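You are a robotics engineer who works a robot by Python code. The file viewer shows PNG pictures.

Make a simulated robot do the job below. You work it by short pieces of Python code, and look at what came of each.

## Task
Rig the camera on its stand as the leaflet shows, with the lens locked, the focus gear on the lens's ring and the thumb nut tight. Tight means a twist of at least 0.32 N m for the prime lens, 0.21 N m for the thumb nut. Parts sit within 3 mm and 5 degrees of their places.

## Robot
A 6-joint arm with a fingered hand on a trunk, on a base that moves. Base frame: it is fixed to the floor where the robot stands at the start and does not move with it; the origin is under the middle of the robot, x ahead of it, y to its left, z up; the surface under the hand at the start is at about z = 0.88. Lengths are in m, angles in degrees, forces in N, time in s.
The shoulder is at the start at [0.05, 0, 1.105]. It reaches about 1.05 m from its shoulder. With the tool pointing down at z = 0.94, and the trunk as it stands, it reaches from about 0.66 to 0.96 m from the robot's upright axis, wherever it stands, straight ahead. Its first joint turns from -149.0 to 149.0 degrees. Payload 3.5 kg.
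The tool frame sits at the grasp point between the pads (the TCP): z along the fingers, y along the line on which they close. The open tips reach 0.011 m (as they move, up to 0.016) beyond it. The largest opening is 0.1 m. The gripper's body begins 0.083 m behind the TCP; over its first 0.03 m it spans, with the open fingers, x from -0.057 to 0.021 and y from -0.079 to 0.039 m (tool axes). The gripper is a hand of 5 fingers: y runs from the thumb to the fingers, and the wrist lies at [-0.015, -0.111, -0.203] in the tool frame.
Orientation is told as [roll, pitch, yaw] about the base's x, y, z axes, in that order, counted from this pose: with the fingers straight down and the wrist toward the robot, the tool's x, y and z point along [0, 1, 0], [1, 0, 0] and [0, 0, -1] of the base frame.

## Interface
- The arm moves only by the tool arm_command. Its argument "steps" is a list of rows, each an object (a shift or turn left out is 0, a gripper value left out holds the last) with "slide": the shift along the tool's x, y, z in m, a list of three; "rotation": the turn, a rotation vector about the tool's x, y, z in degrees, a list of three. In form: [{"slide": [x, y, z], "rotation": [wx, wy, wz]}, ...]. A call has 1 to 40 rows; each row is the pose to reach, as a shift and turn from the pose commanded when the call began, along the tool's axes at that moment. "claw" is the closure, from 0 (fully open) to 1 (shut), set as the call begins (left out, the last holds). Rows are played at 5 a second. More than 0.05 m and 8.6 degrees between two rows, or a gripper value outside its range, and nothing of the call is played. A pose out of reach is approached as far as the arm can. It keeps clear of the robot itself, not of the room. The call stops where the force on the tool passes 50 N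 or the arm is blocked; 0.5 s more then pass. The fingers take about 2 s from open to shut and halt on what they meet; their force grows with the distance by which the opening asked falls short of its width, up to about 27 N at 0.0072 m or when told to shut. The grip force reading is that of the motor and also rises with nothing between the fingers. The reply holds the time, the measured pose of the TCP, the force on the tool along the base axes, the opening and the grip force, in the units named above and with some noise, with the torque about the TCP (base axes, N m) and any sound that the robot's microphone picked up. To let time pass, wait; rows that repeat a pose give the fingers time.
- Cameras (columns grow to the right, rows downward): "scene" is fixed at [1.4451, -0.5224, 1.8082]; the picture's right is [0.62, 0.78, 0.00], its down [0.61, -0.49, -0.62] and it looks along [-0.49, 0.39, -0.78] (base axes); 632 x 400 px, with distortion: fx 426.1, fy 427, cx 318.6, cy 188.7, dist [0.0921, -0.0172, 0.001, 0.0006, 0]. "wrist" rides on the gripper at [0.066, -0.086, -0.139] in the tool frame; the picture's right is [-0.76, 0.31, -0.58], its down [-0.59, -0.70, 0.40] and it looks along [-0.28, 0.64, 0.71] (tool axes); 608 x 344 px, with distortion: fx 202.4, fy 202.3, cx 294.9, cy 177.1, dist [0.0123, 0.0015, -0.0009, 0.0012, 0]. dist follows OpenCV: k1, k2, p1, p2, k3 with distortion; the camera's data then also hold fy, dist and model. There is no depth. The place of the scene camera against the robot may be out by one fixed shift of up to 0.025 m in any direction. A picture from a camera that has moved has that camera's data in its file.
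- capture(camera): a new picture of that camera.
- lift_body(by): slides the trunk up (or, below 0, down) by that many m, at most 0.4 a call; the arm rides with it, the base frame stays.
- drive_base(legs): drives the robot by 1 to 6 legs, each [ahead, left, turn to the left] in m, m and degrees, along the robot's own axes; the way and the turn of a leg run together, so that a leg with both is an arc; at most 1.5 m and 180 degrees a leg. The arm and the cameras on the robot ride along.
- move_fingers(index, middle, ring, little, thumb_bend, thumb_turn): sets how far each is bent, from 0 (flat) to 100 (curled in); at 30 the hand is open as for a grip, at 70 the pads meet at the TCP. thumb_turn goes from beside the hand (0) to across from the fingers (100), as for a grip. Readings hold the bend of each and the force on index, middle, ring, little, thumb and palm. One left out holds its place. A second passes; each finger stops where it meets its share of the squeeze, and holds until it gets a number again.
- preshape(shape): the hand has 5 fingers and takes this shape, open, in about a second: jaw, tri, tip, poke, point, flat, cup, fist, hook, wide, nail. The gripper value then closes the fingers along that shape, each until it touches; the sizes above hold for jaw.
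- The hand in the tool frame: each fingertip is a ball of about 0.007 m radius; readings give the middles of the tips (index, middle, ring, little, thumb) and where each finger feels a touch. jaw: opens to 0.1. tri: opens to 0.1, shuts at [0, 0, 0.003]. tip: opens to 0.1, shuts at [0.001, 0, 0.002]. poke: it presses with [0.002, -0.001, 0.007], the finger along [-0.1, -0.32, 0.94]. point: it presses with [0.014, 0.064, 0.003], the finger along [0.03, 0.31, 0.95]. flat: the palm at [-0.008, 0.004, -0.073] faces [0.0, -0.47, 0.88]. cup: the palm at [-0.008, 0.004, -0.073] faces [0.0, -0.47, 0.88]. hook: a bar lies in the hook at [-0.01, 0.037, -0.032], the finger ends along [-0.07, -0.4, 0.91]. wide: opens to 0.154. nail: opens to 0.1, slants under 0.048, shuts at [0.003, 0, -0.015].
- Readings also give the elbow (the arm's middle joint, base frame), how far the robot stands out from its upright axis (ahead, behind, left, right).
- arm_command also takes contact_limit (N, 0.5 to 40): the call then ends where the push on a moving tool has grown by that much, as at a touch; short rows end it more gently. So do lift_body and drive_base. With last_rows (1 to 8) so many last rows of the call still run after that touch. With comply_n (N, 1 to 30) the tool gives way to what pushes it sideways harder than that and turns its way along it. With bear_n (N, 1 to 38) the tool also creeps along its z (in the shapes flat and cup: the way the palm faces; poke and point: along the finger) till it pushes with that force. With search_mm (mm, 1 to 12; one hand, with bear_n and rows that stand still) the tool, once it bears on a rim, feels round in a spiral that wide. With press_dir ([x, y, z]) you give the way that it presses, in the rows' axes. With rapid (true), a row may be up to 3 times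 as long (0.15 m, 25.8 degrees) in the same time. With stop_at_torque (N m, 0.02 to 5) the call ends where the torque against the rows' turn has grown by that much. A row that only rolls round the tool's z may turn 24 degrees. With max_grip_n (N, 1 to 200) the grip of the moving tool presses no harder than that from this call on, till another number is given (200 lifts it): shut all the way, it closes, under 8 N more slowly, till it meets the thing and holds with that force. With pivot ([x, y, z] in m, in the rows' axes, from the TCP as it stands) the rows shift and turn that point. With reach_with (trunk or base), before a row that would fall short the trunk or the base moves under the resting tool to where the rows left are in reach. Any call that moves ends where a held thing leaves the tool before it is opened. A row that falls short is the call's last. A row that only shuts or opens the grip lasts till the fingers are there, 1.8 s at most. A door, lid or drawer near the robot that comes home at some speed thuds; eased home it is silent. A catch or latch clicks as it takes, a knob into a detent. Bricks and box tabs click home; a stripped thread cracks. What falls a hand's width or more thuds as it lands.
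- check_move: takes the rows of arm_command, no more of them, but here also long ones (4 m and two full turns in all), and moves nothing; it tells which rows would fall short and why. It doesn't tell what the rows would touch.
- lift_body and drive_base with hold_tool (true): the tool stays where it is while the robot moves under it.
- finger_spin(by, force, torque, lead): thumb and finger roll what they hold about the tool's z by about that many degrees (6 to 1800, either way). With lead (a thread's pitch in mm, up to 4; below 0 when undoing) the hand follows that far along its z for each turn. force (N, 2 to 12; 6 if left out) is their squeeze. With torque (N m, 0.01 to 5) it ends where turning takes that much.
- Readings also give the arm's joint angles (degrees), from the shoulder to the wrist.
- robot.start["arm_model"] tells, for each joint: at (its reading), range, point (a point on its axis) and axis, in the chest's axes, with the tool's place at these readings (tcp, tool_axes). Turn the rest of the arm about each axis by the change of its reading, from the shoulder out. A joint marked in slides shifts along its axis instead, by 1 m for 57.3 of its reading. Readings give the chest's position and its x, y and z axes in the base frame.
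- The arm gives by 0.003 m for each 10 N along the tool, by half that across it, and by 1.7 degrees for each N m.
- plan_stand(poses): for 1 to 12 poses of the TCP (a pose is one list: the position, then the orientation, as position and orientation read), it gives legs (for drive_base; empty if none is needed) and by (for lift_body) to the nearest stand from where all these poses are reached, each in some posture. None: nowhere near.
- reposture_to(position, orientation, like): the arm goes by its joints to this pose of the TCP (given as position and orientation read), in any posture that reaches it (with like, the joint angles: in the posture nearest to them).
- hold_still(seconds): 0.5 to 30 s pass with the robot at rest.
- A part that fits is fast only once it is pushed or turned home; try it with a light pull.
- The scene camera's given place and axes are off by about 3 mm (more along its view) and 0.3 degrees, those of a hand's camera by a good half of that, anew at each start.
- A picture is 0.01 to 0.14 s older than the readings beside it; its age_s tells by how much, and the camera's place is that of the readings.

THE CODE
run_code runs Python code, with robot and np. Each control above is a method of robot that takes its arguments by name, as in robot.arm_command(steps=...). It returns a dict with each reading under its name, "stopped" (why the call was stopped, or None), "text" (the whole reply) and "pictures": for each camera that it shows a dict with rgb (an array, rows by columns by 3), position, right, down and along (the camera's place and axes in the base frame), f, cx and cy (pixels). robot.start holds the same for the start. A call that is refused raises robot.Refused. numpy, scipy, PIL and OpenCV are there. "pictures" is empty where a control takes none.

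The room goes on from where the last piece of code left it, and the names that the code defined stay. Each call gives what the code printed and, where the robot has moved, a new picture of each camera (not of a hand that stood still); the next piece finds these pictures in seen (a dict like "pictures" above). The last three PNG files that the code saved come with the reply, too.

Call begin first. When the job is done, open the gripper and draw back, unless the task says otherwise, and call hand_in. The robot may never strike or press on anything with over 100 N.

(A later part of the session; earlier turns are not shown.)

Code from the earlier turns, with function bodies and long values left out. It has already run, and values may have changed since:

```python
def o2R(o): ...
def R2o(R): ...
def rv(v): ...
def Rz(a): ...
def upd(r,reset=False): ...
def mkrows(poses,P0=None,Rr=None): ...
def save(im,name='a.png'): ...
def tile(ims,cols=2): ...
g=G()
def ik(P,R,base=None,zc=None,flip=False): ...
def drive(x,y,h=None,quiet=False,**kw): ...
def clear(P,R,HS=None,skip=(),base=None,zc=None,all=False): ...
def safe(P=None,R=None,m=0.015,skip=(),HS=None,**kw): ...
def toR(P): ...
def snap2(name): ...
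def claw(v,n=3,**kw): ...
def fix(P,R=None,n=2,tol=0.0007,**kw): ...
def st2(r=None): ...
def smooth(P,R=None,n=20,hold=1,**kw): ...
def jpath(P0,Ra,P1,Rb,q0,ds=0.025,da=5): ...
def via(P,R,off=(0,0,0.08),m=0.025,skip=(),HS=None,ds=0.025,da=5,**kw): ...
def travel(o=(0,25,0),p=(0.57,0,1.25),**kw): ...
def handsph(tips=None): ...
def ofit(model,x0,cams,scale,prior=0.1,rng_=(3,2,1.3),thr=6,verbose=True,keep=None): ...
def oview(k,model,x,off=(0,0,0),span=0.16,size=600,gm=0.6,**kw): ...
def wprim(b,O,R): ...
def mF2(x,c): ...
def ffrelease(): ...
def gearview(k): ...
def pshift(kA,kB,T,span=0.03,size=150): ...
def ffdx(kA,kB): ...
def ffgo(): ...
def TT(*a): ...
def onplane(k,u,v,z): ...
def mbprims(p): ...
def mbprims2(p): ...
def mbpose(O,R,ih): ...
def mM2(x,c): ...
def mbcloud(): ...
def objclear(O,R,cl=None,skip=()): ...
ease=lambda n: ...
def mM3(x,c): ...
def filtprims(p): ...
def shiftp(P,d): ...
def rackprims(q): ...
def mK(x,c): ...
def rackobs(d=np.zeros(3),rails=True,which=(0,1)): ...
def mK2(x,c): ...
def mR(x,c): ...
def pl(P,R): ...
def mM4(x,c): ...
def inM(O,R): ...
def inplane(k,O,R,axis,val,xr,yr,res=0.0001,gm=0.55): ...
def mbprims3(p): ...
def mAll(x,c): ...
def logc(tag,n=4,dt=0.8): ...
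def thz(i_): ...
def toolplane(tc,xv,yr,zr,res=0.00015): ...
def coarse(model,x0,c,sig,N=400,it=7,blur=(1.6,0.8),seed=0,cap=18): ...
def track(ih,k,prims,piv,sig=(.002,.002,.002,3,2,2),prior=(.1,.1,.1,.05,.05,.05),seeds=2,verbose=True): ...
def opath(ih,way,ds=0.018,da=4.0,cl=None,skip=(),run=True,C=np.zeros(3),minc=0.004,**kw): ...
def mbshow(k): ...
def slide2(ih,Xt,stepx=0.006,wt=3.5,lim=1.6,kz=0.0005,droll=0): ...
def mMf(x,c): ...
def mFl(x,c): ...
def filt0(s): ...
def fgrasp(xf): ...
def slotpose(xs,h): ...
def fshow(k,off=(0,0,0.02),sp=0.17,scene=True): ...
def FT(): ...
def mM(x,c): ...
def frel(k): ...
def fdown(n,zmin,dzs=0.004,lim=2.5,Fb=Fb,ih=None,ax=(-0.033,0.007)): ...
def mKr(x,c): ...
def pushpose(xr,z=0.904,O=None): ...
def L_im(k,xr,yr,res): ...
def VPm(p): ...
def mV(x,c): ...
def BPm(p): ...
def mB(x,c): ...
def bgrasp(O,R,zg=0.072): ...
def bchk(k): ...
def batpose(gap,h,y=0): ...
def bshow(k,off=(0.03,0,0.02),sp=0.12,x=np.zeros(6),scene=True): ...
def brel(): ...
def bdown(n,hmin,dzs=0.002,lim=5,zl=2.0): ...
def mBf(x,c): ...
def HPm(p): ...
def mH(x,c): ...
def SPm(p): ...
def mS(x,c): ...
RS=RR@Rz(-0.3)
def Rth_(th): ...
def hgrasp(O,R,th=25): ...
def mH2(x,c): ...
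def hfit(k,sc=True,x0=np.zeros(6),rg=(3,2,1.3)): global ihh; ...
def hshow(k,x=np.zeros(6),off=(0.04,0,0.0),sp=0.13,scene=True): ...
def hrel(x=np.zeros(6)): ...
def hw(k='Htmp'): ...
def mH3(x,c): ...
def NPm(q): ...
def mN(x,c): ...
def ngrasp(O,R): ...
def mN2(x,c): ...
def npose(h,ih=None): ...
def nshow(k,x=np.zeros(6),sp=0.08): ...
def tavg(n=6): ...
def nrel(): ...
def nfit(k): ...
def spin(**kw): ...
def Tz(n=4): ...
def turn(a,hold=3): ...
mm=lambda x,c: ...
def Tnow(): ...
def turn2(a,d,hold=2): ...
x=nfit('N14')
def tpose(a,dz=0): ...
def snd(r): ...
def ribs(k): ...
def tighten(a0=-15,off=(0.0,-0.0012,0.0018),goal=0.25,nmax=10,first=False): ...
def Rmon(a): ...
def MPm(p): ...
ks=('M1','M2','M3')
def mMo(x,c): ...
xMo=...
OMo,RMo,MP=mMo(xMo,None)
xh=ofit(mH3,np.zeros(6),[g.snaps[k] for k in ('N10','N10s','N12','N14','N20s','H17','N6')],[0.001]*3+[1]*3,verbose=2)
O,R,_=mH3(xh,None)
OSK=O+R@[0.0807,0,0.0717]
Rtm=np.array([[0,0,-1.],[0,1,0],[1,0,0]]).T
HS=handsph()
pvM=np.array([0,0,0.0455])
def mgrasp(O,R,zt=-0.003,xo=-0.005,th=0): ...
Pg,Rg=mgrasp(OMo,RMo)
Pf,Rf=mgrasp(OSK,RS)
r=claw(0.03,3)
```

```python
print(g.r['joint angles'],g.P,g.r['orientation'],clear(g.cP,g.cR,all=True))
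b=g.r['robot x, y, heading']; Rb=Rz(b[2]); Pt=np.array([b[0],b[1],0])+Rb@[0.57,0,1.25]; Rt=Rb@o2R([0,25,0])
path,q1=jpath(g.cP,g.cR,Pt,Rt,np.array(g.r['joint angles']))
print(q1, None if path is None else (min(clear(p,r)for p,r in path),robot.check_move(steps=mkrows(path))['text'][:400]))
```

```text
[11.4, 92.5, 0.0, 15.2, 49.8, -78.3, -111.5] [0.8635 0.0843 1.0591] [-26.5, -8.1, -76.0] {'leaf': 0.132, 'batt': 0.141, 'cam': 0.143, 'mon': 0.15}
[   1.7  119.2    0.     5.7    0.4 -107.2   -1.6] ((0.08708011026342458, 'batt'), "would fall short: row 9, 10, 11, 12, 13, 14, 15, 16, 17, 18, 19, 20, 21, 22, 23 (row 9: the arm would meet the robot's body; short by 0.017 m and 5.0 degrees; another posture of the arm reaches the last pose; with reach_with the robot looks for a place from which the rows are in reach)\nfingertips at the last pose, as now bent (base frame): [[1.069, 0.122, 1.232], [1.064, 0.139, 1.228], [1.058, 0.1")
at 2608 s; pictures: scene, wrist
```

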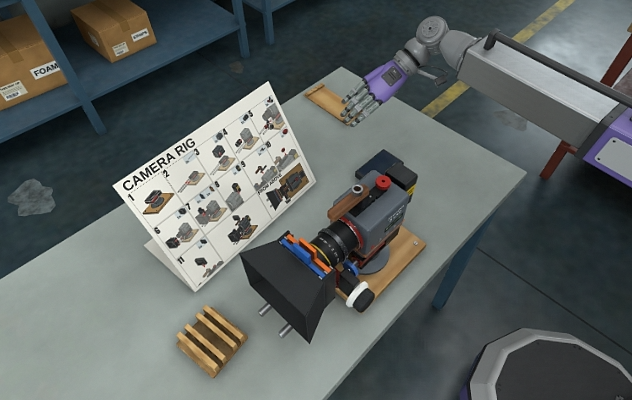

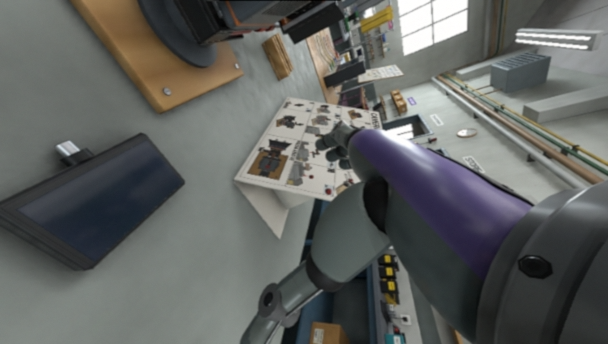

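```python
r=via(np.array([0.9,0.13,1.08]),Rb@o2R([0,-10,0]),m=0.04)
travel()
for p in [(1.72,0.66,-145),(1.42,0.92,-110),(0.85,0.92,-83.5),(0.85,0.79,-83.5)]:
    r=drive(*p,quiet=True)
    if r['stopped']: break
print(g.r['robot x, y, heading'])
for zc in (1.1,1.05,1.0): print(zc,ik(Pg,Rg,None,zc),ik(Pf,Rf,None,zc),ik(Pf+[0,0,0.05],Rf,None,zc))
r=via(Pg+[0,0,0.12],Rg,m=0.03)
r=upd(robot.lift_body(by=-0.15,hold_tool=True),reset=True); print(r['stopped'],r['chest position'],g.P)
r=safe(Pg+[0,0,0.04],Rg,m=0.008,quiet=True,hold=3); fix(Pg+[0,0,0.04],Rg)
snap2('M4')
def mMo2(x,c): return np.array(x[:3]),Rmon(x[3]),MP
x=ofit(mMo2,xMo[:4],[g.snaps['M4'],g.snaps['M4s']],[0.001,0.001,0.00002,1]); print(x-xMo[:4])
save(oview('M4',mMo2,x,off=(0,0,0.035),span=0.2,size=700,gm=0.45)); inM(OMo,RMo)
```

```text
[0.8517, 0.7855, -82.9]
1.1 (array([  1.7,  89.2,   0. ,   3.1,   0.6, -52.1,  -1. ]), True) (array([  -1.9,  100.6,    0. ,   14.8,   74.9,  -35.7, -161.7]), True) (array([  -1.9,  104.3,    0. ,   15.5,   70. ,  -36.8, -155.6]), True)
1.05 (array([  1.7,  94.5,   0. ,   3.2,   0.6, -57.5,  -1. ]), True) (array([  -1.9,  104.3,    0. ,   15.5,   70. ,  -36.8, -155.6]), True) (array([  -1.9,  108. ,    0. ,   16.3,   65.6,  -38.2, -150.1]), True)
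1.0 (array([  1.7,  99.8,   0. ,   3.6,   0.5, -62.7,  -0.9]), True) (array([  -1.9,  108. ,    0. ,   16.3,   65.6,  -38.2, -150.1]), True) (array([  -1.9,  111.5,    0. ,   17.2,   61.8,  -39.8, -145.1]), True)
None [0.8512, 0.7856, 1.0495] [0.936  0.1    1.0084]
fit [  0.975    0.1005   0.8917 -83.5651] n [215, 144] med 0.23
[-0.0006 -0.0004 -0.0005  0.2073]
tips [[-0.0553, 0.0795, 0.0346], [-0.0516, 0.0813, 0.0519], [-0.0552, 0.0813, 0.0672], [-0.0779, 0.0735, 0.087], [-0.0512, -0.0837, 0.0399]]
touch []
at 2639 s; pictures: scene, wrist, a.png
```

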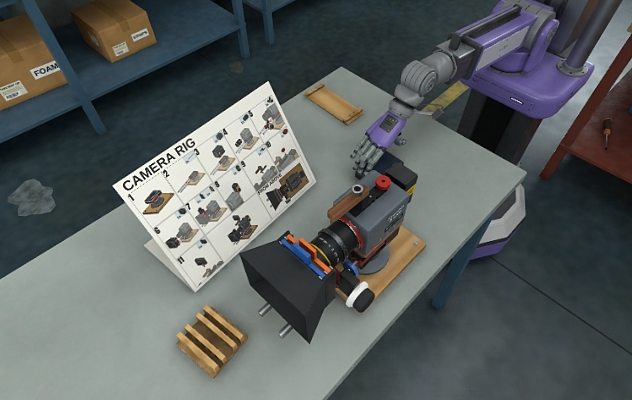

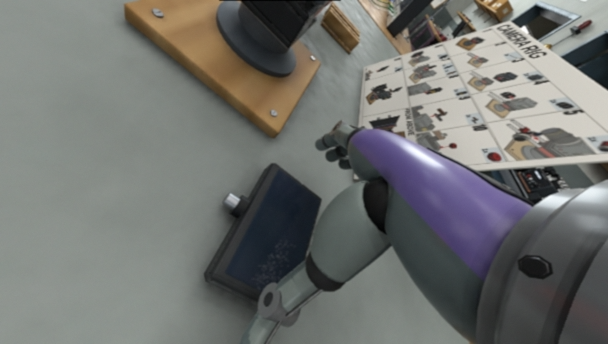

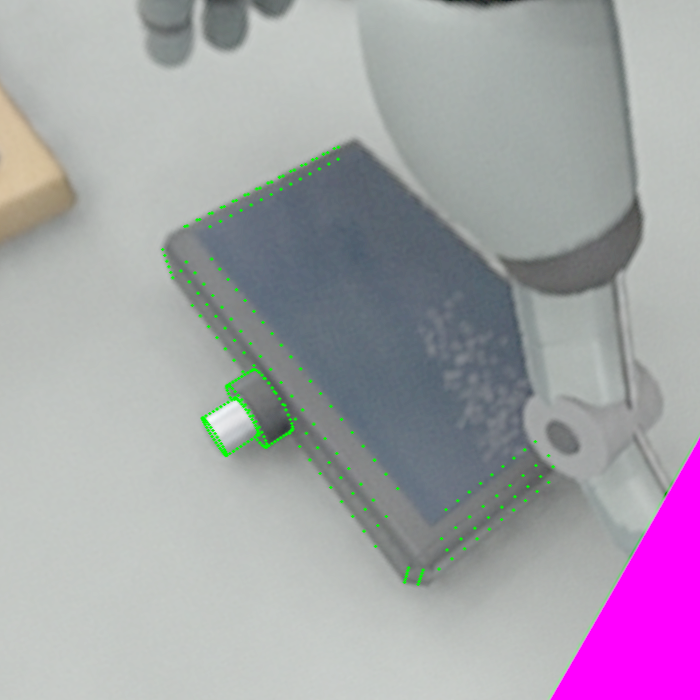

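```python
xMo[:2]=x[:2]; xMo[3]=x[3]; xMo[2]=0.8917; OMo,RMo,_=mMo2(xMo,None)
Pg,Rg=mgrasp(OMo,RMo,zt=-0.004,xo=-0.004)
r=claw(0.1,3)
r=smooth(g.cP+(Pg+[0,0,0.005]-g.P),g.cR,n=8,hold=3,contact_limit=2); print(r['stopped'])
r=smooth(g.cP+(Pg-g.P),g.cR,n=3,hold=3,contact_limit=2); print(r['stopped']); inM(OMo,RMo)
r=claw(1.0,9,max_grip_n=12); st2(); inM(OMo,RMo); print(r['gripper_width'])
snap2('M5')
x=ofit(mMo2,xMo[:4],[g.snaps['M5'],g.snaps['M5s']],[0.001,0.001,0.00002,1]); print(x-xMo[:4])
save(oview('M5',mMo2,x,off=(0,0,0.035),span=0.2,size=700,gm=0.45))
```

```text
stopped in row 9: the force on the tool changed by as much as was asked; the commanded pose now lies on the row's line, as far along as the tool got
stopped in row 3: the force on the tool changed by as much as was asked; the commanded pose now lies on the row's line, as far along as the tool got
tips [[-0.0123, 0.0756, 0.0344], [-0.0094, 0.078, 0.0524], [-0.0132, 0.0775, 0.0687], [-0.0343, 0.0712, 0.0855], [-0.0104, -0.0755, 0.0397]]
touch [None, None, None, None, [-0.0128, -0.0598, 0.041]]
2646.8 [0.9347 0.0944 0.8925] [0.15, 0.07, 3.12] [0.09, -0.02, 0.05] [2.0, 1.1, 1.1, 0.0, 4.0, 0.0] [-0.0126, -0.0104, -0.0119, None, -0.012]
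tips [[-0.0102, 0.0719, 0.0348], [-0.0052, 0.073, 0.0526], [-0.0085, 0.0728, 0.0677], [-0.028, 0.0626, 0.0842], [-0.0102, -0.0748, 0.0405]]
touch [[-0.0129, 0.0653, 0.0358], [-0.0108, 0.065, 0.0518], [-0.0123, 0.0653, 0.0685], None, [-0.0132, -0.0597, 0.0404]]
0.1318
fit [  0.9762   0.0991   0.8916 -83.7462] n [188, 124] med 0.24
[ 0.0012 -0.0013 -0.0001 -0.181 ]
at 2647 s; pictures: scene, wrist, a.png
```

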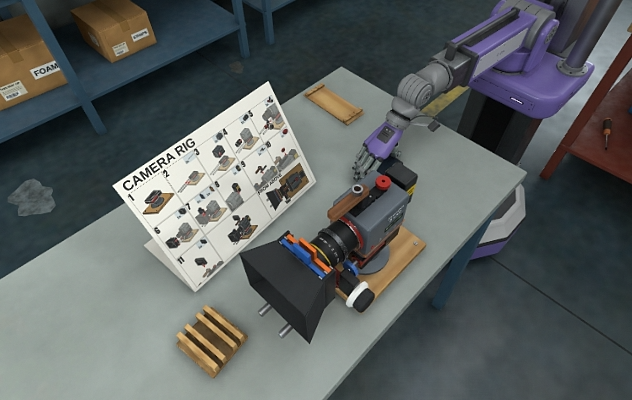

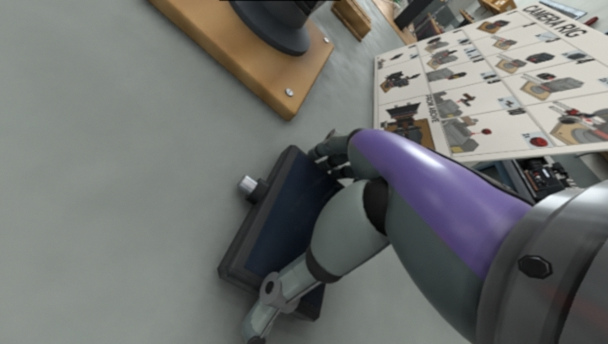

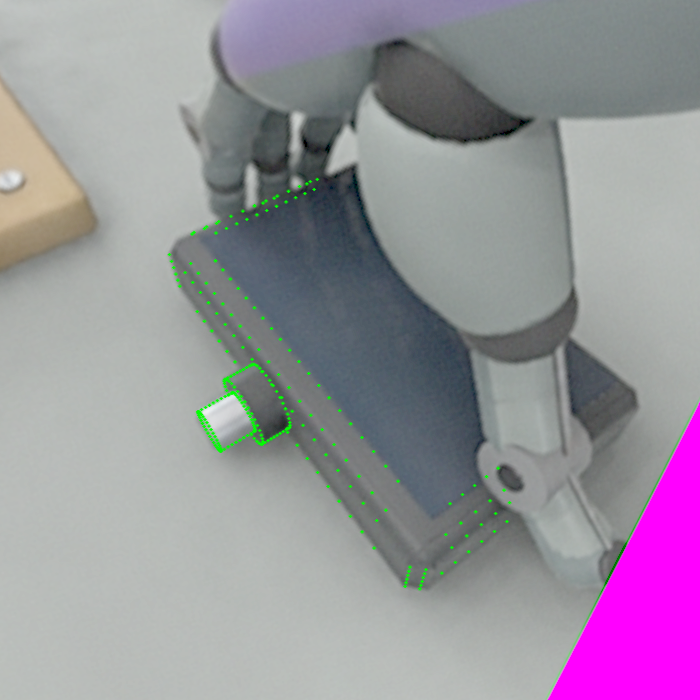

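```python
r=claw(0.0,4)
r=smooth(g.cP+[0,0,0.10],g.cR,n=10,hold=2); 
r=upd(robot.lift_body(by=0.15,hold_tool=True),reset=True); print(r['chest position'])
r=upd(robot.preshape(shape='tri')); 
for v in (0.27,0.05):
    r=claw(v,3); print(v,r['gripper_width'],r['fingertips'],r['bend'])
HS=handsph()
Rtm=np.array([[0,-1,0],[0,0,-1.],[1,0,0]]).T; print(np.linalg.det(Rtm))
def mgrasp(O,R,yo=0.030,zt=0.001):
    Rg=R@Rtm; return O+R@[0,yo,0.0457]-Rg@[0,-0.001,zt],Rg
Pg,Rg=mgrasp(OMo,RMo); Pf,Rf=mgrasp(OSK,RS)
print(R2o(Rg),R2o(Rf))
for b in [(0.85,0.785,-83),(0.6,0.72,-70),(1.0,0.76,-92),(1.15,0.75,-103),(1.3,0.72,-112),(1.45,0.65,-125),(1.55,0.55,-135)]:
    print(b,ik(Pg,Rg,b,1.2),ik(Pf,Rf,b,1.2),ik(Pf+[0,0,0.06],Rf,b,1.2)[1],clear(Pg,Rg,HS,('mon','table'),b,1.2),clear(Pf,Rf,HS,(),b,1.2,all=True))
```

```text
[0.8512, 0.7841, 1.2001]
0.27 0.071 [[0.009, 0.0442, 0.0034], [-0.0086, 0.0433, 0.004], [-0.0237, -0.0174, -0.0413], [-0.0331, -0.0148, -0.0486], [-0.0001, -0.0442, 0.003]] [41.0, 41.0, 94.0, 96.0, 41.0, 99.0]
0.05 0.0963 [[0.0087, 0.0531, 0.0011], [-0.0092, 0.0546, 0.0043], [-0.0237, -0.0174, -0.0413], [-0.0331, -0.0148, -0.0486], [-0.0004, -0.0564, 0.0029]] [32.0, 32.0, 94.0, 96.0, 31.0, 98.0]
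1.0
solution.py:74: UserWarning: Gimbal lock detected. Setting third angle to zero since it is not possible to uniquely determine all angles.
[0.     0.     6.4349] [-96.2  90.    0. ]
(0.85, 0.785, -83) (array([   9.5,   81.5,    0. ,   13. ,   36.5,  -88.6, -102.2]), True) (array([ -14.2,  100.3,    0. ,   16. ,  -15.7,  -49.4, -160.5]), True) True (0.0375111776483202, 'board') {'hgrip': 0.001, 'hsock': 0.003, 'hpost': 0.014, 'nutf': 0.035}
(0.6, 0.72, -70) (array([  1.8,  81.1,   0. ,  11.3,  37.5, -75.9, -86. ]), True) (array([ -18.8,   99.5,    0. ,   19.7,  -31.3,  -55.7, -140.1]), False) False (0.0375111776483202, 'board') {'hgrip': 0.001, 'hsock': 0.003, 'hpost': 0.014, 'nutf': 0.035}
(1.0, 0.76, -92) (array([  12.4,   81.5,    0. ,   12.7,   34.4,  -95.4, -111.8]), True) (array([ -12.7,  101.3,    0. ,   12.4,   -4.8,  -48.5, -174.1]), False) False (0.0375111776483202, 'board') {'hgrip': 0.001, 'hsock': 0.003, 'hpost': 0.014, 'nutf': 0.035}
(1.15, 0.75, -103) (array([  12.3,   81.9,    0. ,   15. ,   31.5, -101.6, -120.7]), True) (array([-11.8, 101.6,   0. ,  11.2,   7.8, -49.1, 170.4]), True) True (0.0375111776483202, 'board') {'hgrip': 0.001, 'hsock': 0.003, 'hpost': 0.014, 'nutf': 0.035}
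(1.3, 0.72, -112) (array([  13.6,   82.4,    0. ,   17.8,   27.9, -107.1, -129.6]), True) (array([ -8.2, 101.8,   0. ,  10.7,  20.2, -52.3, 154.9]), True) True (0.0375111776483202, 'board') {'hgrip': 0.001, 'hsock': 0.003, 'hpost': 0.014, 'nutf': 0.035}
(1.45, 0.65, -125) (array([  11.2,   82.8,    0. ,   20.2,   23.2, -112. , -139.5]), False) (array([ -7.5, 102. ,   0. ,  10.1,  31.3, -58.3, 140.4]), True) True (0.0375111776483202, 'board') {'hgrip': 0.001, 'hsock': 0.003, 'hpost': 0.014, 'nutf': 0.035}
(1.55, 0.55, -135) (array([  10.3,   82.9,    0. ,   20.9,   18.4, -115.4, -148.7]), False) (array([ -5.6, 102.5,   0. ,   8.6,  38.8, -65.5, 130. ]), True) True (0.0375111776483202, 'board') {'hgrip': 0.001, 'hsock': 0.003, 'hpost': 0.014, 'nutf': 0.035}
at 2658 s; pictures: scene, wrist
```

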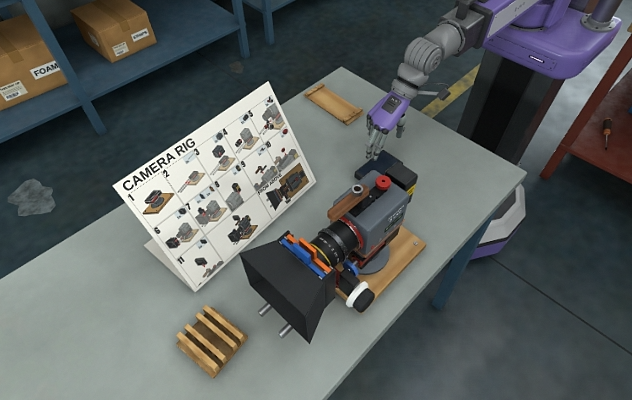

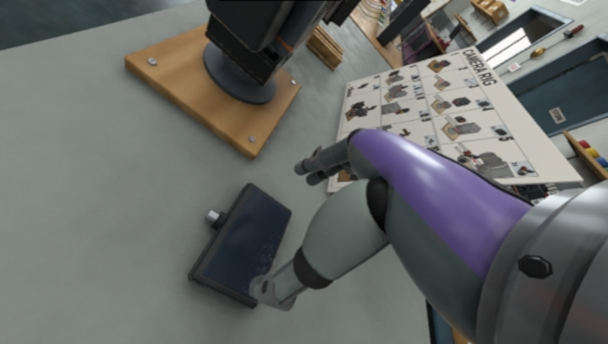

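```python
bb=(0.70,0.72,-76)
print(ik(Pg,Rg,bb,1.2),ik(Pf,Rf,bb,1.2),ik(Pf+[0,0,0.05],Rf,bb,1.2))
travel()
drive(*bb,quiet=True); print(g.r['robot x, y, heading'],g.r['stands out'])
r=via(Pg+[0,0,0.045],Rg,m=0.02); fix(Pg+[0,0,0.045],Rg); print(g.r['joint angles'])
snap2('M6')
x=ofit(mMo2,xMo[:4]+[0.001,-0.001,0,0],[g.snaps['M6'],g.snaps['M6s']],[0.001,0.001,0.00002,1]); print(x-xMo[:4])
save(oview('M6',mMo2,x,off=(0,0,0.035),span=0.2,size=700,gm=0.45)); inM(*mMo2(x,None)[:2])
```

```text
(array([  3.9,  80.8,   0. ,   9.9,  37.6, -80.4, -92.6]), True) (array([ -19.2,  100.2,    0. ,   16.5,  -26.7,  -53.6, -146.4]), True) (array([ -19.2,  103.8,    0. ,   17.1,  -25.6,  -56.9, -148.3]), True)
[0.6987, 0.7207, -76.5] [0.649, 0.334, 0.319, 0.31]
Traceback (most recent call last):
  File "code372", line 5, in <module>
    r=via(Pg+[0,0,0.045],Rg,m=0.02); fix(Pg+[0,0,0.045],Rg); print(g.r['joint angles'])
RuntimeError: no path
at 2664 s; pictures: scene, wrist
```

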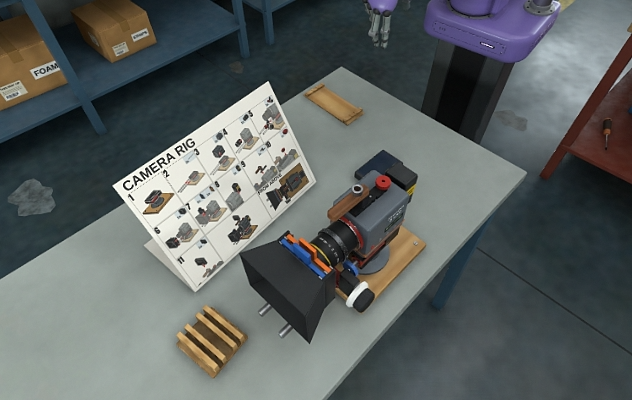

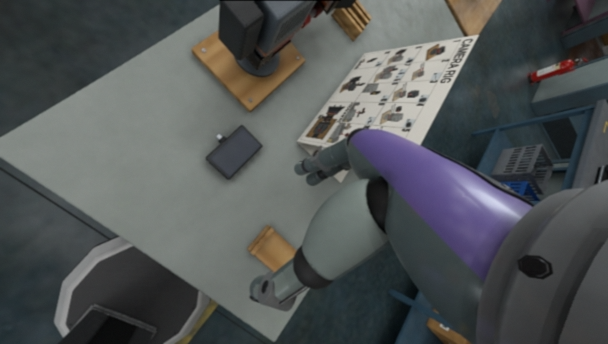

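```python
import inspect
print(g.P,R2o(g.R))
print(MP)
print(xMo,OMo,RMo,Pg,Pf)
```

```text
[0.836  0.1682 1.2516] [ -0.1  24.9 -75.9]
[{'c': array([ 0.   ,  0.   , -0.005]), 'h': array([0.0059, 0.0059, 0.005 ]), 'R': array([[1., 0., 0.],
       [0., 1., 0.],
       [0., 0., 1.]]), 'cyl': True, 'edges': True, 'hole': False}, {'c': array([0.    , 0.    , 0.0041]), 'h': array([0.0099, 0.0099, 0.0041]), 'R': array([[1., 0., 0.],
       [0., 1., 0.],
       [0., 0., 1.]]), 'cyl': True, 'edges': True, 'hole': False}, {'c': array([0.    , 0.    , 0.0456]), 'h': array([0.0112, 0.0586, 0.0349]), 'R': array([[1., 0., 0.],
       [0., 1., 0.],
       [0., 0., 1.]]), 'edges': False}, {'c': array([0.    , 0.    , 0.0456]), 'h': array([0.0088, 0.061 , 0.0349]), 'R': array([[1., 0., 0.],
       [0., 1., 0.],
       [0., 0., 1.]]), 'edges': False}, {'c': array([0.    , 0.    , 0.0456]), 'h': array([0.0088, 0.0586, 0.0373]), 'R': array([[1., 0., 0.],
       [0., 1., 0.],
       [0., 0., 1.]]), 'edges': False}, {'c': array([0.    , 0.    , 0.0456]), 'h': array([0.01  , 0.0598, 0.0361]), 'R': array([[1., 0., 0.],
       [0., 1., 0.],
       [0., 0., 1.]]), 'edges': False}, {'line': (array([ 0.0112, -0.0586,  0.0107]), array([0.0112, 0.0586, 0.0107])), 'n': 20}, {'line': (array([0.0112, 0.0586, 0.0107]), array([0.0112, 0.0586, 0.0806])), 'n': 14}, {'line': (array([0.0112, 0.0586, 0.0806]), array([ 0.0112, -0.0586,  0.0806])), 'n': 20}, {'line': (array([ 0.0112, -0.0586,  0.0806]), array([ 0.0112, -0.0586,  0.0107])), 'n': 14}, {'line': (array([-0.0088,  0.061 ,  0.0107]), array([0.0088, 0.061 , 0.0107])), 'n': 6}, {'line': (array([0.0088, 0.061 , 0.0107]), array([0.0088, 0.061 , 0.0806])), 'n': 14}, {'line': (array([0.0088, 0.061 , 0.0806]), array([-0.0088,  0.061 ,  0.0806])), 'n': 6}, {'line':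 (array([-0.0088,  0.061 ,  0.0806]), array([-0.0088,  0.061 ,  0.0107])), 'n': 14}, {'line': (array([-0.0112, -0.0586,  0.0107]), array([-0.0112,  0.0586,  0.0107])), 'n': 20}, {'line': (array([-0.0112,  0.0586,  0.0107]), array([-0.0112,  0.0586,  0.0806])), 'n': 14}, {'line': (array([-0.0112,  0.0586,  0.0806]), array([-0.0112, -0.0586,  0.0806])), 'n': 20}, {'line': (array([-0.0112, -0.0586,  0.0806]), array([-0.0112, -0.0586,  0.0107])), 'n': 14}, {'line': (array([-0.0088, -0.061 ,  0.0107]), array([ 0.0088, -0.061 ,  0.0107])), 'n': 6}, {'line': (array([ 0.0088, -0.061 ,  0.0107]), array([ 0.0088, -0.061 ,  0.0806])), 'n': 14}, {'line': (array([ 0.0088, -0.061 ,  0.0806]), array([-0.0088, -0.061 ,  0.0806])), 'n': 6}, {'line': (array([-0.0088, -0.061 ,  0.0806]), array([-0.0088, -0.061 ,  0.0107])), 'n': 14}, {'line': (array([-0.0088, -0.0586,  0.0083]), array([ 0.0088, -0.0586,  0.0083])), 'n': 6}, {'line': (array([ 0.0088, -0.0586,  0.0083]), array([0.0088, 0.0586, 0.0083])), 'n': 20}, {'line': (array([0.0088, 0.0586, 0.0083]), array([-0.0088,  0.0586,  0.0083])), 'n': 6}, {'line': (array([-0.0088,  0.0586,  0.0083]), array([-0.0088, -0.0586,  0.0083])), 'n': 20}, {'line': (array([-0.0088, -0.0586,  0.083 ]), array([ 0.0088, -0.0586,  0.083 ])), 'n': 6}, {'line': (array([ 0.0088, -0.0586,  0.083 ]), array([0.0088, 0.0586, 0.083 ])), 'n': 20}, {'line': (array([0.0088, 0.0586, 0.083 ]), array([-0.0088,  0.0586,  0.083 ])), 'n': 6}, {'line': (array([-0.0088,  0.0586,  0.083 ]), array([-0.0088, -0.0586,  0.083 ])), 'n': 20}, {'line': (array([-0.0115, -0.054 ,  0.017 ]), array([-0.0115,  0.054 ,  0.017 ])), 'n': 20}, {'line': (array([-0.0115,  0.054 ,  0.017 ]), array([-0.0115,  0.054 ,  0.076 ])), 'n': 14}, {'line': (array([-0.0115,  0.054 ,  0.076 ]), array([-0.0115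, -0.054 ,  0.076 ])), 'n': 20}, {'line': (array([-0.0115, -0.054 ,  0.076 ]), array([-0.0115, -0.054 ,  0.017 ])), 'n': 14}]
[  0.975    0.1005   0.8917 -83.5651   0.0112   0.061    0.0083   0.083    0.0059   0.01     0.0099] [0.975  0.1005 0.8917] [[ 0.      0.1121 -0.9937]
 [ 0.     -0.9937 -0.1121]
 [-1.      0.     -0.    ]] [0.934  0.0656 0.8927] [ 1.1326 -0.1634  1.2251]
at 2664 s; pictures: none, as the robot has not moved
```

```python
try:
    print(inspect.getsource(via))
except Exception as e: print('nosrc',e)
r=robot.capture(camera='scene')
print(r.keys())
print(list(g.snaps.keys())[:200])
print([ (k) for k in g.obs.keys()] if isinstance(g.obs,dict) else type(g.obs))
im=r['pictures']['scene']['rgb']
import cv2
save(cv2.resize(im,None,fx=2,fy=2,interpolation=cv2.INTER_CUBIC),'a.png')
```

```text
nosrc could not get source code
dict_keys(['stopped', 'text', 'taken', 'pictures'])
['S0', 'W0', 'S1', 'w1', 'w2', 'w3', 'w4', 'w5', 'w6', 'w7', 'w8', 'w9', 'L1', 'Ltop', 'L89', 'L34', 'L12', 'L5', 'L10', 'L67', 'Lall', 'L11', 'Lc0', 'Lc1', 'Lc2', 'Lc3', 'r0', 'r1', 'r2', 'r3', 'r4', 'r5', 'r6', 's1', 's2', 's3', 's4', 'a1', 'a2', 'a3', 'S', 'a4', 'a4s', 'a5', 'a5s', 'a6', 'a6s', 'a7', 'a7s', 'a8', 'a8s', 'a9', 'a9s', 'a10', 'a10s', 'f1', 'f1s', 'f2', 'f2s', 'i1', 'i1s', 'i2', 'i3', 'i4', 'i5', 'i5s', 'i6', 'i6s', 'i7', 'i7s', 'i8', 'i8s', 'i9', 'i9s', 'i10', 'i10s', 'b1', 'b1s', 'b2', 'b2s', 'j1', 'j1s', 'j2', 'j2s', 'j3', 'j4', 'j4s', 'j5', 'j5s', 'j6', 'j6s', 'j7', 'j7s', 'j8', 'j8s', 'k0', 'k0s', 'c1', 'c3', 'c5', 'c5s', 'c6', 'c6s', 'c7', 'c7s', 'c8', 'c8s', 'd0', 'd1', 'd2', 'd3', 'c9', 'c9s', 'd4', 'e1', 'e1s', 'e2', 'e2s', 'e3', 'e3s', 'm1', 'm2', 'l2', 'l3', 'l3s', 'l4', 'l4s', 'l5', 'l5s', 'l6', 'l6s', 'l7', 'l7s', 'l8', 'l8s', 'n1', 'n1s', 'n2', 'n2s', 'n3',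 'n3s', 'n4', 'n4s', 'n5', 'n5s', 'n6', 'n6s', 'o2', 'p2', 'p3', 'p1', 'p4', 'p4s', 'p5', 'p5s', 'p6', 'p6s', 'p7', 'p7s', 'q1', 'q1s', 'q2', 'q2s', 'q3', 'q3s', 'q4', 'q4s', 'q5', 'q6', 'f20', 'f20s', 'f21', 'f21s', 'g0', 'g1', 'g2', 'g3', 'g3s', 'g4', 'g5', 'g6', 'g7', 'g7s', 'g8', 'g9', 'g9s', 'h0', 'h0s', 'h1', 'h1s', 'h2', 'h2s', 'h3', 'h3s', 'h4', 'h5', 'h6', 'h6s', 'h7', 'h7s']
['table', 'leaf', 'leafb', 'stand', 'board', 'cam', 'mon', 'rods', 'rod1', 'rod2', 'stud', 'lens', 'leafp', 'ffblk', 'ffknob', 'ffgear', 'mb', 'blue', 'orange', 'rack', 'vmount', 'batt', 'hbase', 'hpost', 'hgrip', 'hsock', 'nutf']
at 2664 s; pictures: a.png
```

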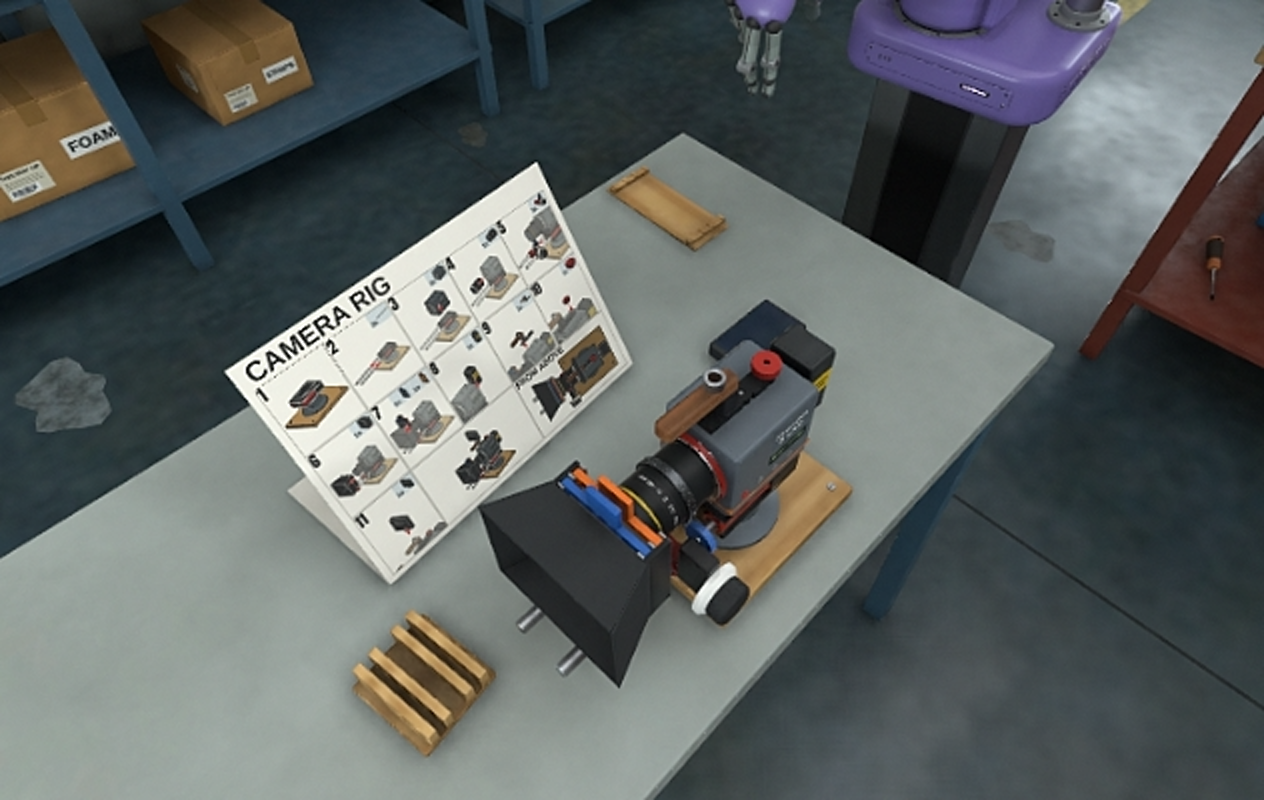

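```python
ims=[]
for k in ['L11','Lc0','Lc1','Lc2','Lc3','Lall']:
    c=g.snaps[k]; ims.append(cv2.resize(c['rgb'],None,fx=1.5,fy=1.5,interpolation=cv2.INTER_CUBIC))
save(tile(ims,2),'a.png')
print([k for k in g.snaps.keys()][200:])
print(Rtm, Rg if 'Rg' in globals() else None, Rf)
print(robot.start['arm_model'])
```

```text
['h8', 'h8s', 'h9', 'h9s', 'h10', 'h11', 'h12', 'h13', 'h14', 'h15', 'h16', 'h17', 'h18', 'h19', 'h20', 'h21', 'h22', 'h23', 'h24', 'h25', 'h25s', 'm3', 'm4s', 'm5', 'm5s', 'm6', 'm7', 'm8', 'm9', 'm9s', 'm10', 'm11', 'm12', 'm13', 'm13s', 'm14', 'm15', 'm16', 'm16s', 'k1', 'k1s', 'k2', 'k2s', 'k3', 'k4', 'k4s', 'c11_0', 'c11_1', 'c11_2', 'c11_3', 'cp_0', 'cp_1', 'cp_2', 'cp_3', 'cq_0', 'cq_1', 'cq_2', 'cq_3', 'n7', 'n7s', 'n8', 'n8s', 't33', 'n9', 'n10', 'n11', 'n12', 'cr_0', 'cr_1', 'cr_2', 'cr_3', 'cr_4', 'n13', 'n13s', 'n14', 'n14s', 'n15', 'n15s', 'n16', 'n16s', 'n17', 'n18', 'n18s', 'n19', 'n19s', 'n20', 'n21', 'n21s', 'n22', 'n22s', 'n23', 'n23s', 'n24', 'n24s', 'n25', 'n25s', 'u1', 'u1s', 'u2', 'u3', 'u4', 'u5', 'u5s', 'u6', 'u6s', 'fa0', 'fa0s', 'fa1', 'fa1s', 'fa2', 'fa2s', 'fa3', 'fa3s', 'fa4', 'fa4s', 'fa5', 'fa5s', 'fa6', 'fa6s', 'fo0', 'fo0s', 'fo1', 'fo1s', 'fo2', 'fo2s', 'fo3', 'fo3s', 'fo4', 'fo4s', 'fo5', 'fo5s', 'fo6', 'fo6s', 'fo7', 'fo7s', 'fo8', 'fo8s', 'fo9', 'fo9s', 'fo10', 'fo10s', 'fo11', 'fo11s', 'fo12', 'fo12s', 'fo13', 'fo13s', 'fo14', 'fo14s', 'fo15', 'fo15s', 'rk9', 'rk9s', 'v0', 'v0s', 'v1', 'v2', 'v3', 'bt0', 'bt0s', 'bt1', 'bt2', 'bt3', 'bt4', 'bt5', 'bt5s', 'bt6', 'bt6s', 'bt7', 'bt8', 'bt9', 'bt10', 'bt10s', 'bt11', 'bt11s', 'bt12', 'bt12s', 'bt13', 'bt13s', 'bt14', 'bt14s', 'bt15', 'bt15s', 'bt16', 'bt16s', 'bt17', 'H1', 'H2', 'H3', 'H4', 'H5', 'H5s', 'H6', 'H6s', 'H7', 'H7s', 'H8', 'H8s', 'H9', 'H9s', 'H10', 'H10s',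 'H11', 'H11s', 'H12', 'H12s', 'H13', 'H13s', 'H14', 'H14s', 'Htmp', 'H15', 'H15s', 'H16', 'H16s', 'H17', 'H17s', 'N1', 'N2', 'N3', 'N3s', 'N4', 'N5', 'N6', 'N6s', 'N7', 'N7s', 'N8', 'N8s', 'N9', 'N9s', 'N10', 'N10s', 'N11', 'N11s', 'N12', 'N12s', 'N13', 'N14', 'N14s', 'N15', 'N16', 'N17', 'N18', 'N19', 'N19s', 'N20', 'N20s', 'M1', 'M2', 'M3', 'M4', 'M4s', 'M5', 'M5s']
[[ 0.  0.  1.]
 [-1.  0.  0.]
 [ 0. -1.  0.]] [[-0.1121  0.9937  0.    ]
 [ 0.9937  0.1121  0.    ]
 [ 0.      0.     -1.    ]] [[-0.9942  0.      0.108 ]
 [-0.108   0.     -0.9942]
 [ 0.     -1.      0.    ]]
{'at': [-14.28, 121.71, 0.0, 11.72, -8.56, -85.62, 12.14], 'range': [[-147.0, 147.0], [38.0, 138.0], [0.0, 0.0], [0.0, 19.0], [-164.0, 164.0], [-115.0, 115.0], [-172.0, 172.0]], 'point': [[0.0492, -0.001, -0.1296], [0.0491, -0.0011, 0.0004], [0.3457, 0.0742, 0.1899], [0.5308, 0.1212, 0.3081], [0.5308, 0.1212, 0.3081], [0.6132, 0.1421, 0.3608], [0.6523, 0.1422, 0.3089]], 'axis': [[0.0008, 0.001, -1.0], [0.2466, -0.9691, -0.0008], [0.0, 0.0, 0.0], [0.824, 0.2093, 0.5265], [0.824, 0.2093, 0.5265], [0.168, -0.9777, 0.1257], [0.6025, 0.0009, -0.7981]], 'slides': [False, False, False, True, False, False, False], 'tcp': [0.7245, 0.1573, 0.158], 'tool_axes': [[-0.0001, 1.0, 0.001], [1.0, 0.0001, 0.0008], [0.0008, 0.001, -1.0]]}
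at 2664 s; pictures: a.png
```

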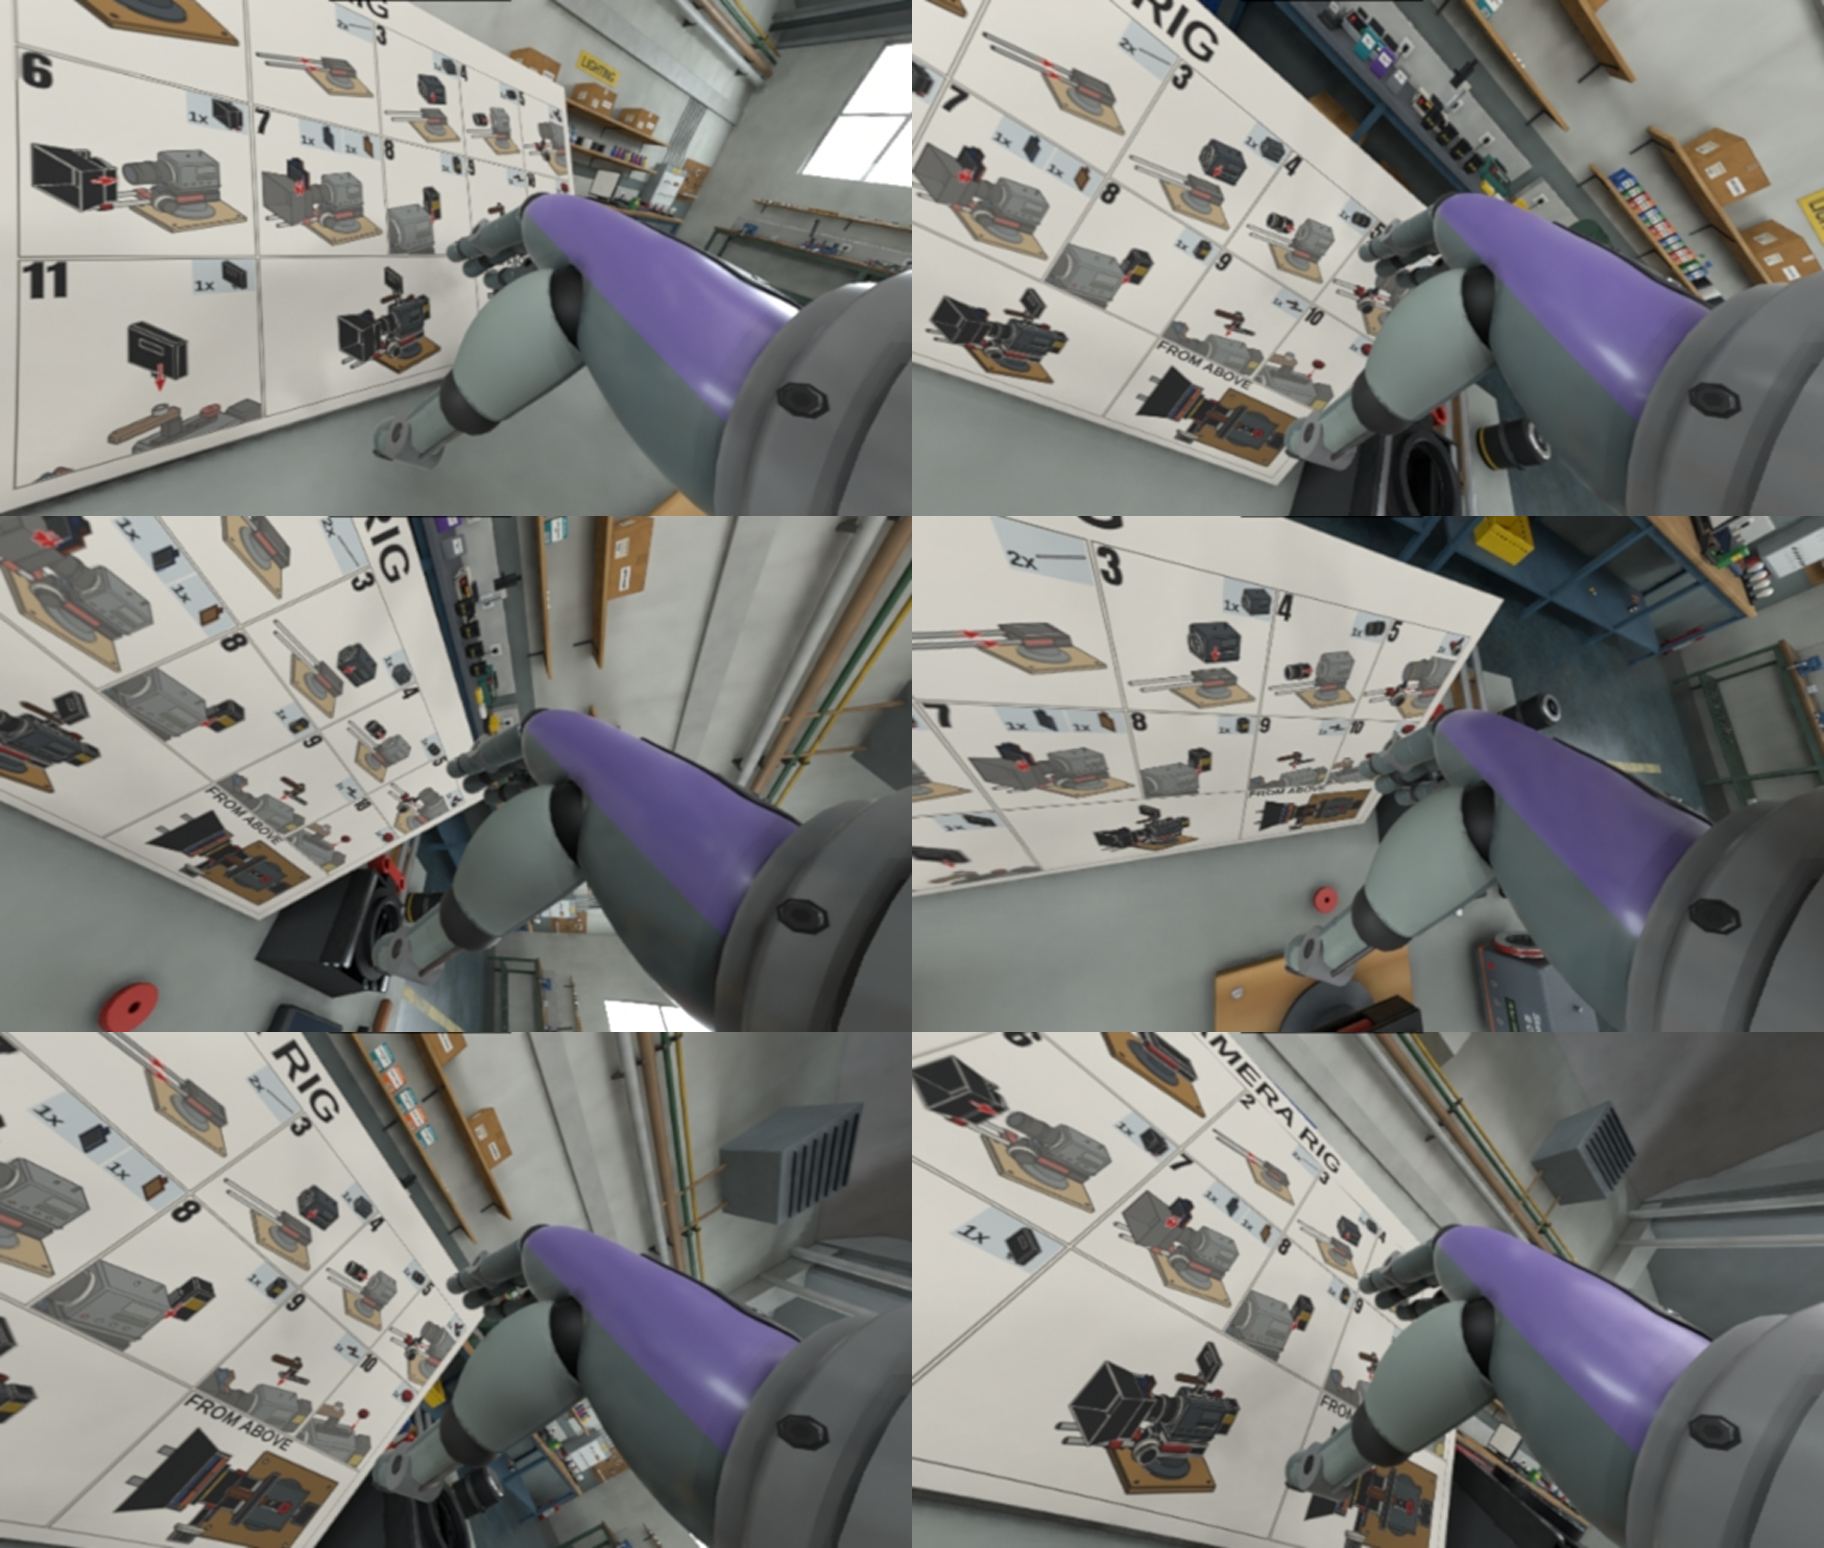

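```python
print(g.r['text'][:1500])
for yaw in [-76,-60,-40,-20,0,6.4]:
    for z in [0.94,0.97,1.0]:
        P=np.array([Pg[0],Pg[1],z]); R=o2R([0,0,yaw])
        q=ik(P,R)
        print(yaw,z,np.round(q,1) if q is not None else None, clear(P,R))
```

```text
t: 2663.7
position: [0.836, 0.1682, 1.2516]
orientation: [-0.1, 24.9, -75.9]
contact_force: [0.1, -0.9, 0.3]
torque: [-0.02, 0.02, 0.02]
gripper_width: 0.0963
finger_force: 0.0
shape: tri
bend: [32.0, 32.0, 94.0, 96.0, 31.0, 98.0]
finger forces: [0.0, 0.0, 0.0, 0.0, 0.0, 0.0]
fingertips: [[0.0087, 0.0531, 0.0011], [-0.0092, 0.0546, 0.0043], [-0.0237, -0.0174, -0.0413], [-0.0331, -0.0148, -0.0486], [-0.0004, -0.0564, 0.0029]]
joint angles: [1.7, 119.3, 0.0, 5.5, 0.4, -107.2, -1.9]
elbow: [0.7991, 0.2641, 1.4339]
trunk travel left (down, up): [-0.696, 0.014]
robot x, y, heading: [0.6987, 0.7207, -76.5]
stands out: [0.649, 0.334, 0.319, 0.31]
chest position: [0.7032, 0.719, 1.2006]
chest axes: [[0.2372, -0.9715, -0.0007], [0.9715, 0.2372, -0.0006], [0.0008, -0.0005, 1.0]]
Traceback (most recent call last):
  File "code376", line 6, in <module>
    print(yaw,z,np.round(q,1) if q is not None else None, clear(P,R))
                ~~~~~~~~^^^^^
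ValueError: setting an array element with a sequence. The requested array has an inhomogeneous shape after 1 dimensions. The detected shape was (2,) + inhomogeneous part.
at 2664 s; pictures: none, as the robot has not moved
```

```python
for yaw in [-76,-40,0,6.4]:
    for z in [0.94,0.97,1.0]:
        P=np.array([Pg[0],Pg[1],z]); R=o2R([0,0,yaw])
        q=ik(P,R)
        print(yaw,z,[np.round(a,1) for a in q], clear(P,R))
```

```text
Traceback (most recent call last):
  File "code377", line 5, in <module>
    print(yaw,z,[np.round(a,1) for a in q], clear(P,R))
                 ~~~~~~~~^^^^^
numpy._core._exceptions._UFuncOutputCastingError: Cannot cast ufunc 'multiply' output from dtype('float64') to dtype('bool') with casting rule 'same_kind'
at 2664 s; pictures: none, as the robot has not moved
```

```python
for yaw in [-76,-40,0,6.4]:
    for z in [0.94,0.97,1.0]:
        P=np.array([Pg[0],Pg[1],z]); R=o2R([0,0,yaw])
        q=ik(P,R)
        print(yaw,z,np.round(q[0],1),q[1], clear(P,R))
```

```text
-76 0.94 [ -6.4  83.9   0.    3.4  -4.9 -47.1   8. ] True (0.022699999999999963, 'mon')
-76 0.97 [ -6.4  87.    0.    3.2  -4.6 -50.2   7.7] True (0.05269999999999999, 'mon')
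-76 1.0 [ -6.4  90.3   0.    3.2  -4.4 -53.4   7.3] True (0.08270000000000002, 'mon')
-40 0.94 [  0.2  84.2   0.    4.9  25.8 -55.8 -46. ] True (0.022699999999999963, 'mon')
-40 0.97 [  0.2  87.2   0.    4.8  25.  -58.6 -44.4] True (0.05269999999999999, 'mon')
-40 1.0 [  0.2  90.2   0.    4.7  24.2 -61.3 -43. ] True (0.07094947390094908, 'batt')
0 0.94 [  3.2  84.8   0.    8.9  37.1 -79.7 -84.9] True (0.022699999999999963, 'mon')
0 0.97 [  3.2  87.5   0.    8.8  36.8 -81.8 -83.3] True (0.05269999999999999, 'mon')
0 1.0 [  3.2  90.2   0.    8.7  36.6 -84.  -81.6] True (0.07686347357791075, 'batt')
6.4 0.94 [  3.2  84.9   0.    9.6  37.2 -83.6 -90. ] True (0.022699999999999963, 'mon')
6.4 0.97 [  3.2  87.5   0.    9.5  37.1 -85.7 -88.4] True (0.05269999999999999, 'mon')
6.4 1.0 [  3.2  90.2   0.    9.5  37.  -87.8 -86.7] True (0.07621116538318144, 'batt')
at 2664 s; pictures: none, as the robot has not moved
```

```python
Ph=np.array([Pg[0],Pg[1],0.97])
r=via(Ph,o2R([0,0,-60]),off=(0,0,0.05))
print(g.P,R2o(g.R))
snap2('M6')
r=safe(np.array([Pg[0],Pg[1],0.95]),o2R([0,0,-20]))
snap2('M7')
r=safe(np.array([Pg[0],Pg[1],0.935]),Rg)
snap2('M8')
print(g.P,R2o(g.R),g.r['joint angles'] if 'joint angles' in g.r else g.r.keys())
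```

```text
[0.9355 0.0661 0.9709] [ -0.1   0.  -60.2]
t 2669.9 P [0.936, 0.0656, 0.9517] o [-0.1, 0.1, -20.0] F [0.7, 0.4, -0.1] T [0.02, -0.03, -0.01] w 0.0963 gf 0.0 stop: None
   > joints allow a turn about the tool's z of: [180.0, -80.0]
t 2671.8 P [0.9352, 0.068, 0.9336] o [0.0, 0.1, 6.2] F [-0.8, 0.3, 0.6] T [0.02, 0.01, -0.02] w 0.0963 gf 0.0 stop: None
   > joints allow a turn about the tool's z of: [210.0, -60.0]
[0.9351 0.0673 0.9342] [-0.1421  0.1999  6.0798] [3.7, 84.4, 0.0, 9.4, 37.1, -83.0, -90.3]
at 2672 s; pictures: scene, wrist
```

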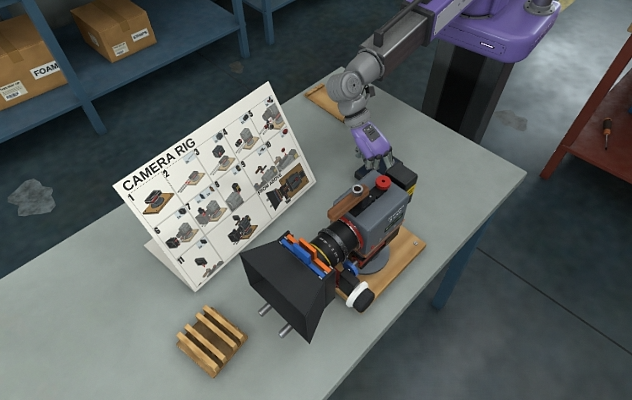

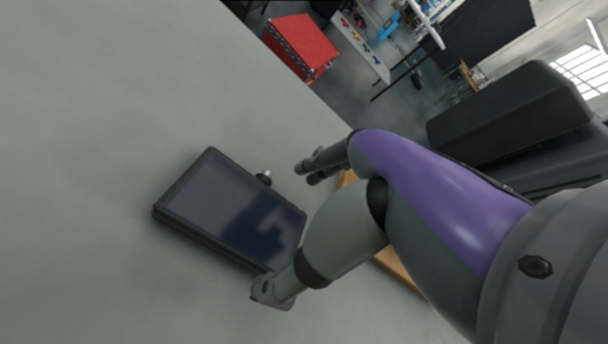

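```python
x0=np.array([0.976,0.0992,0.8917,-83.6])
x=ofit(mMo2,x0,[g.snaps[k] for k in ['M6','M7','M8']],np.array([0.002,0.002,0.0005,2]))
print(x)
```

```text
fit [  0.9756   0.0988   0.8919 -83.7846] n [196, 209, 130] med 0.41
[  0.9756   0.0988   0.8919 -83.7846]
at 2672 s; pictures: none, as the robot has not moved
```

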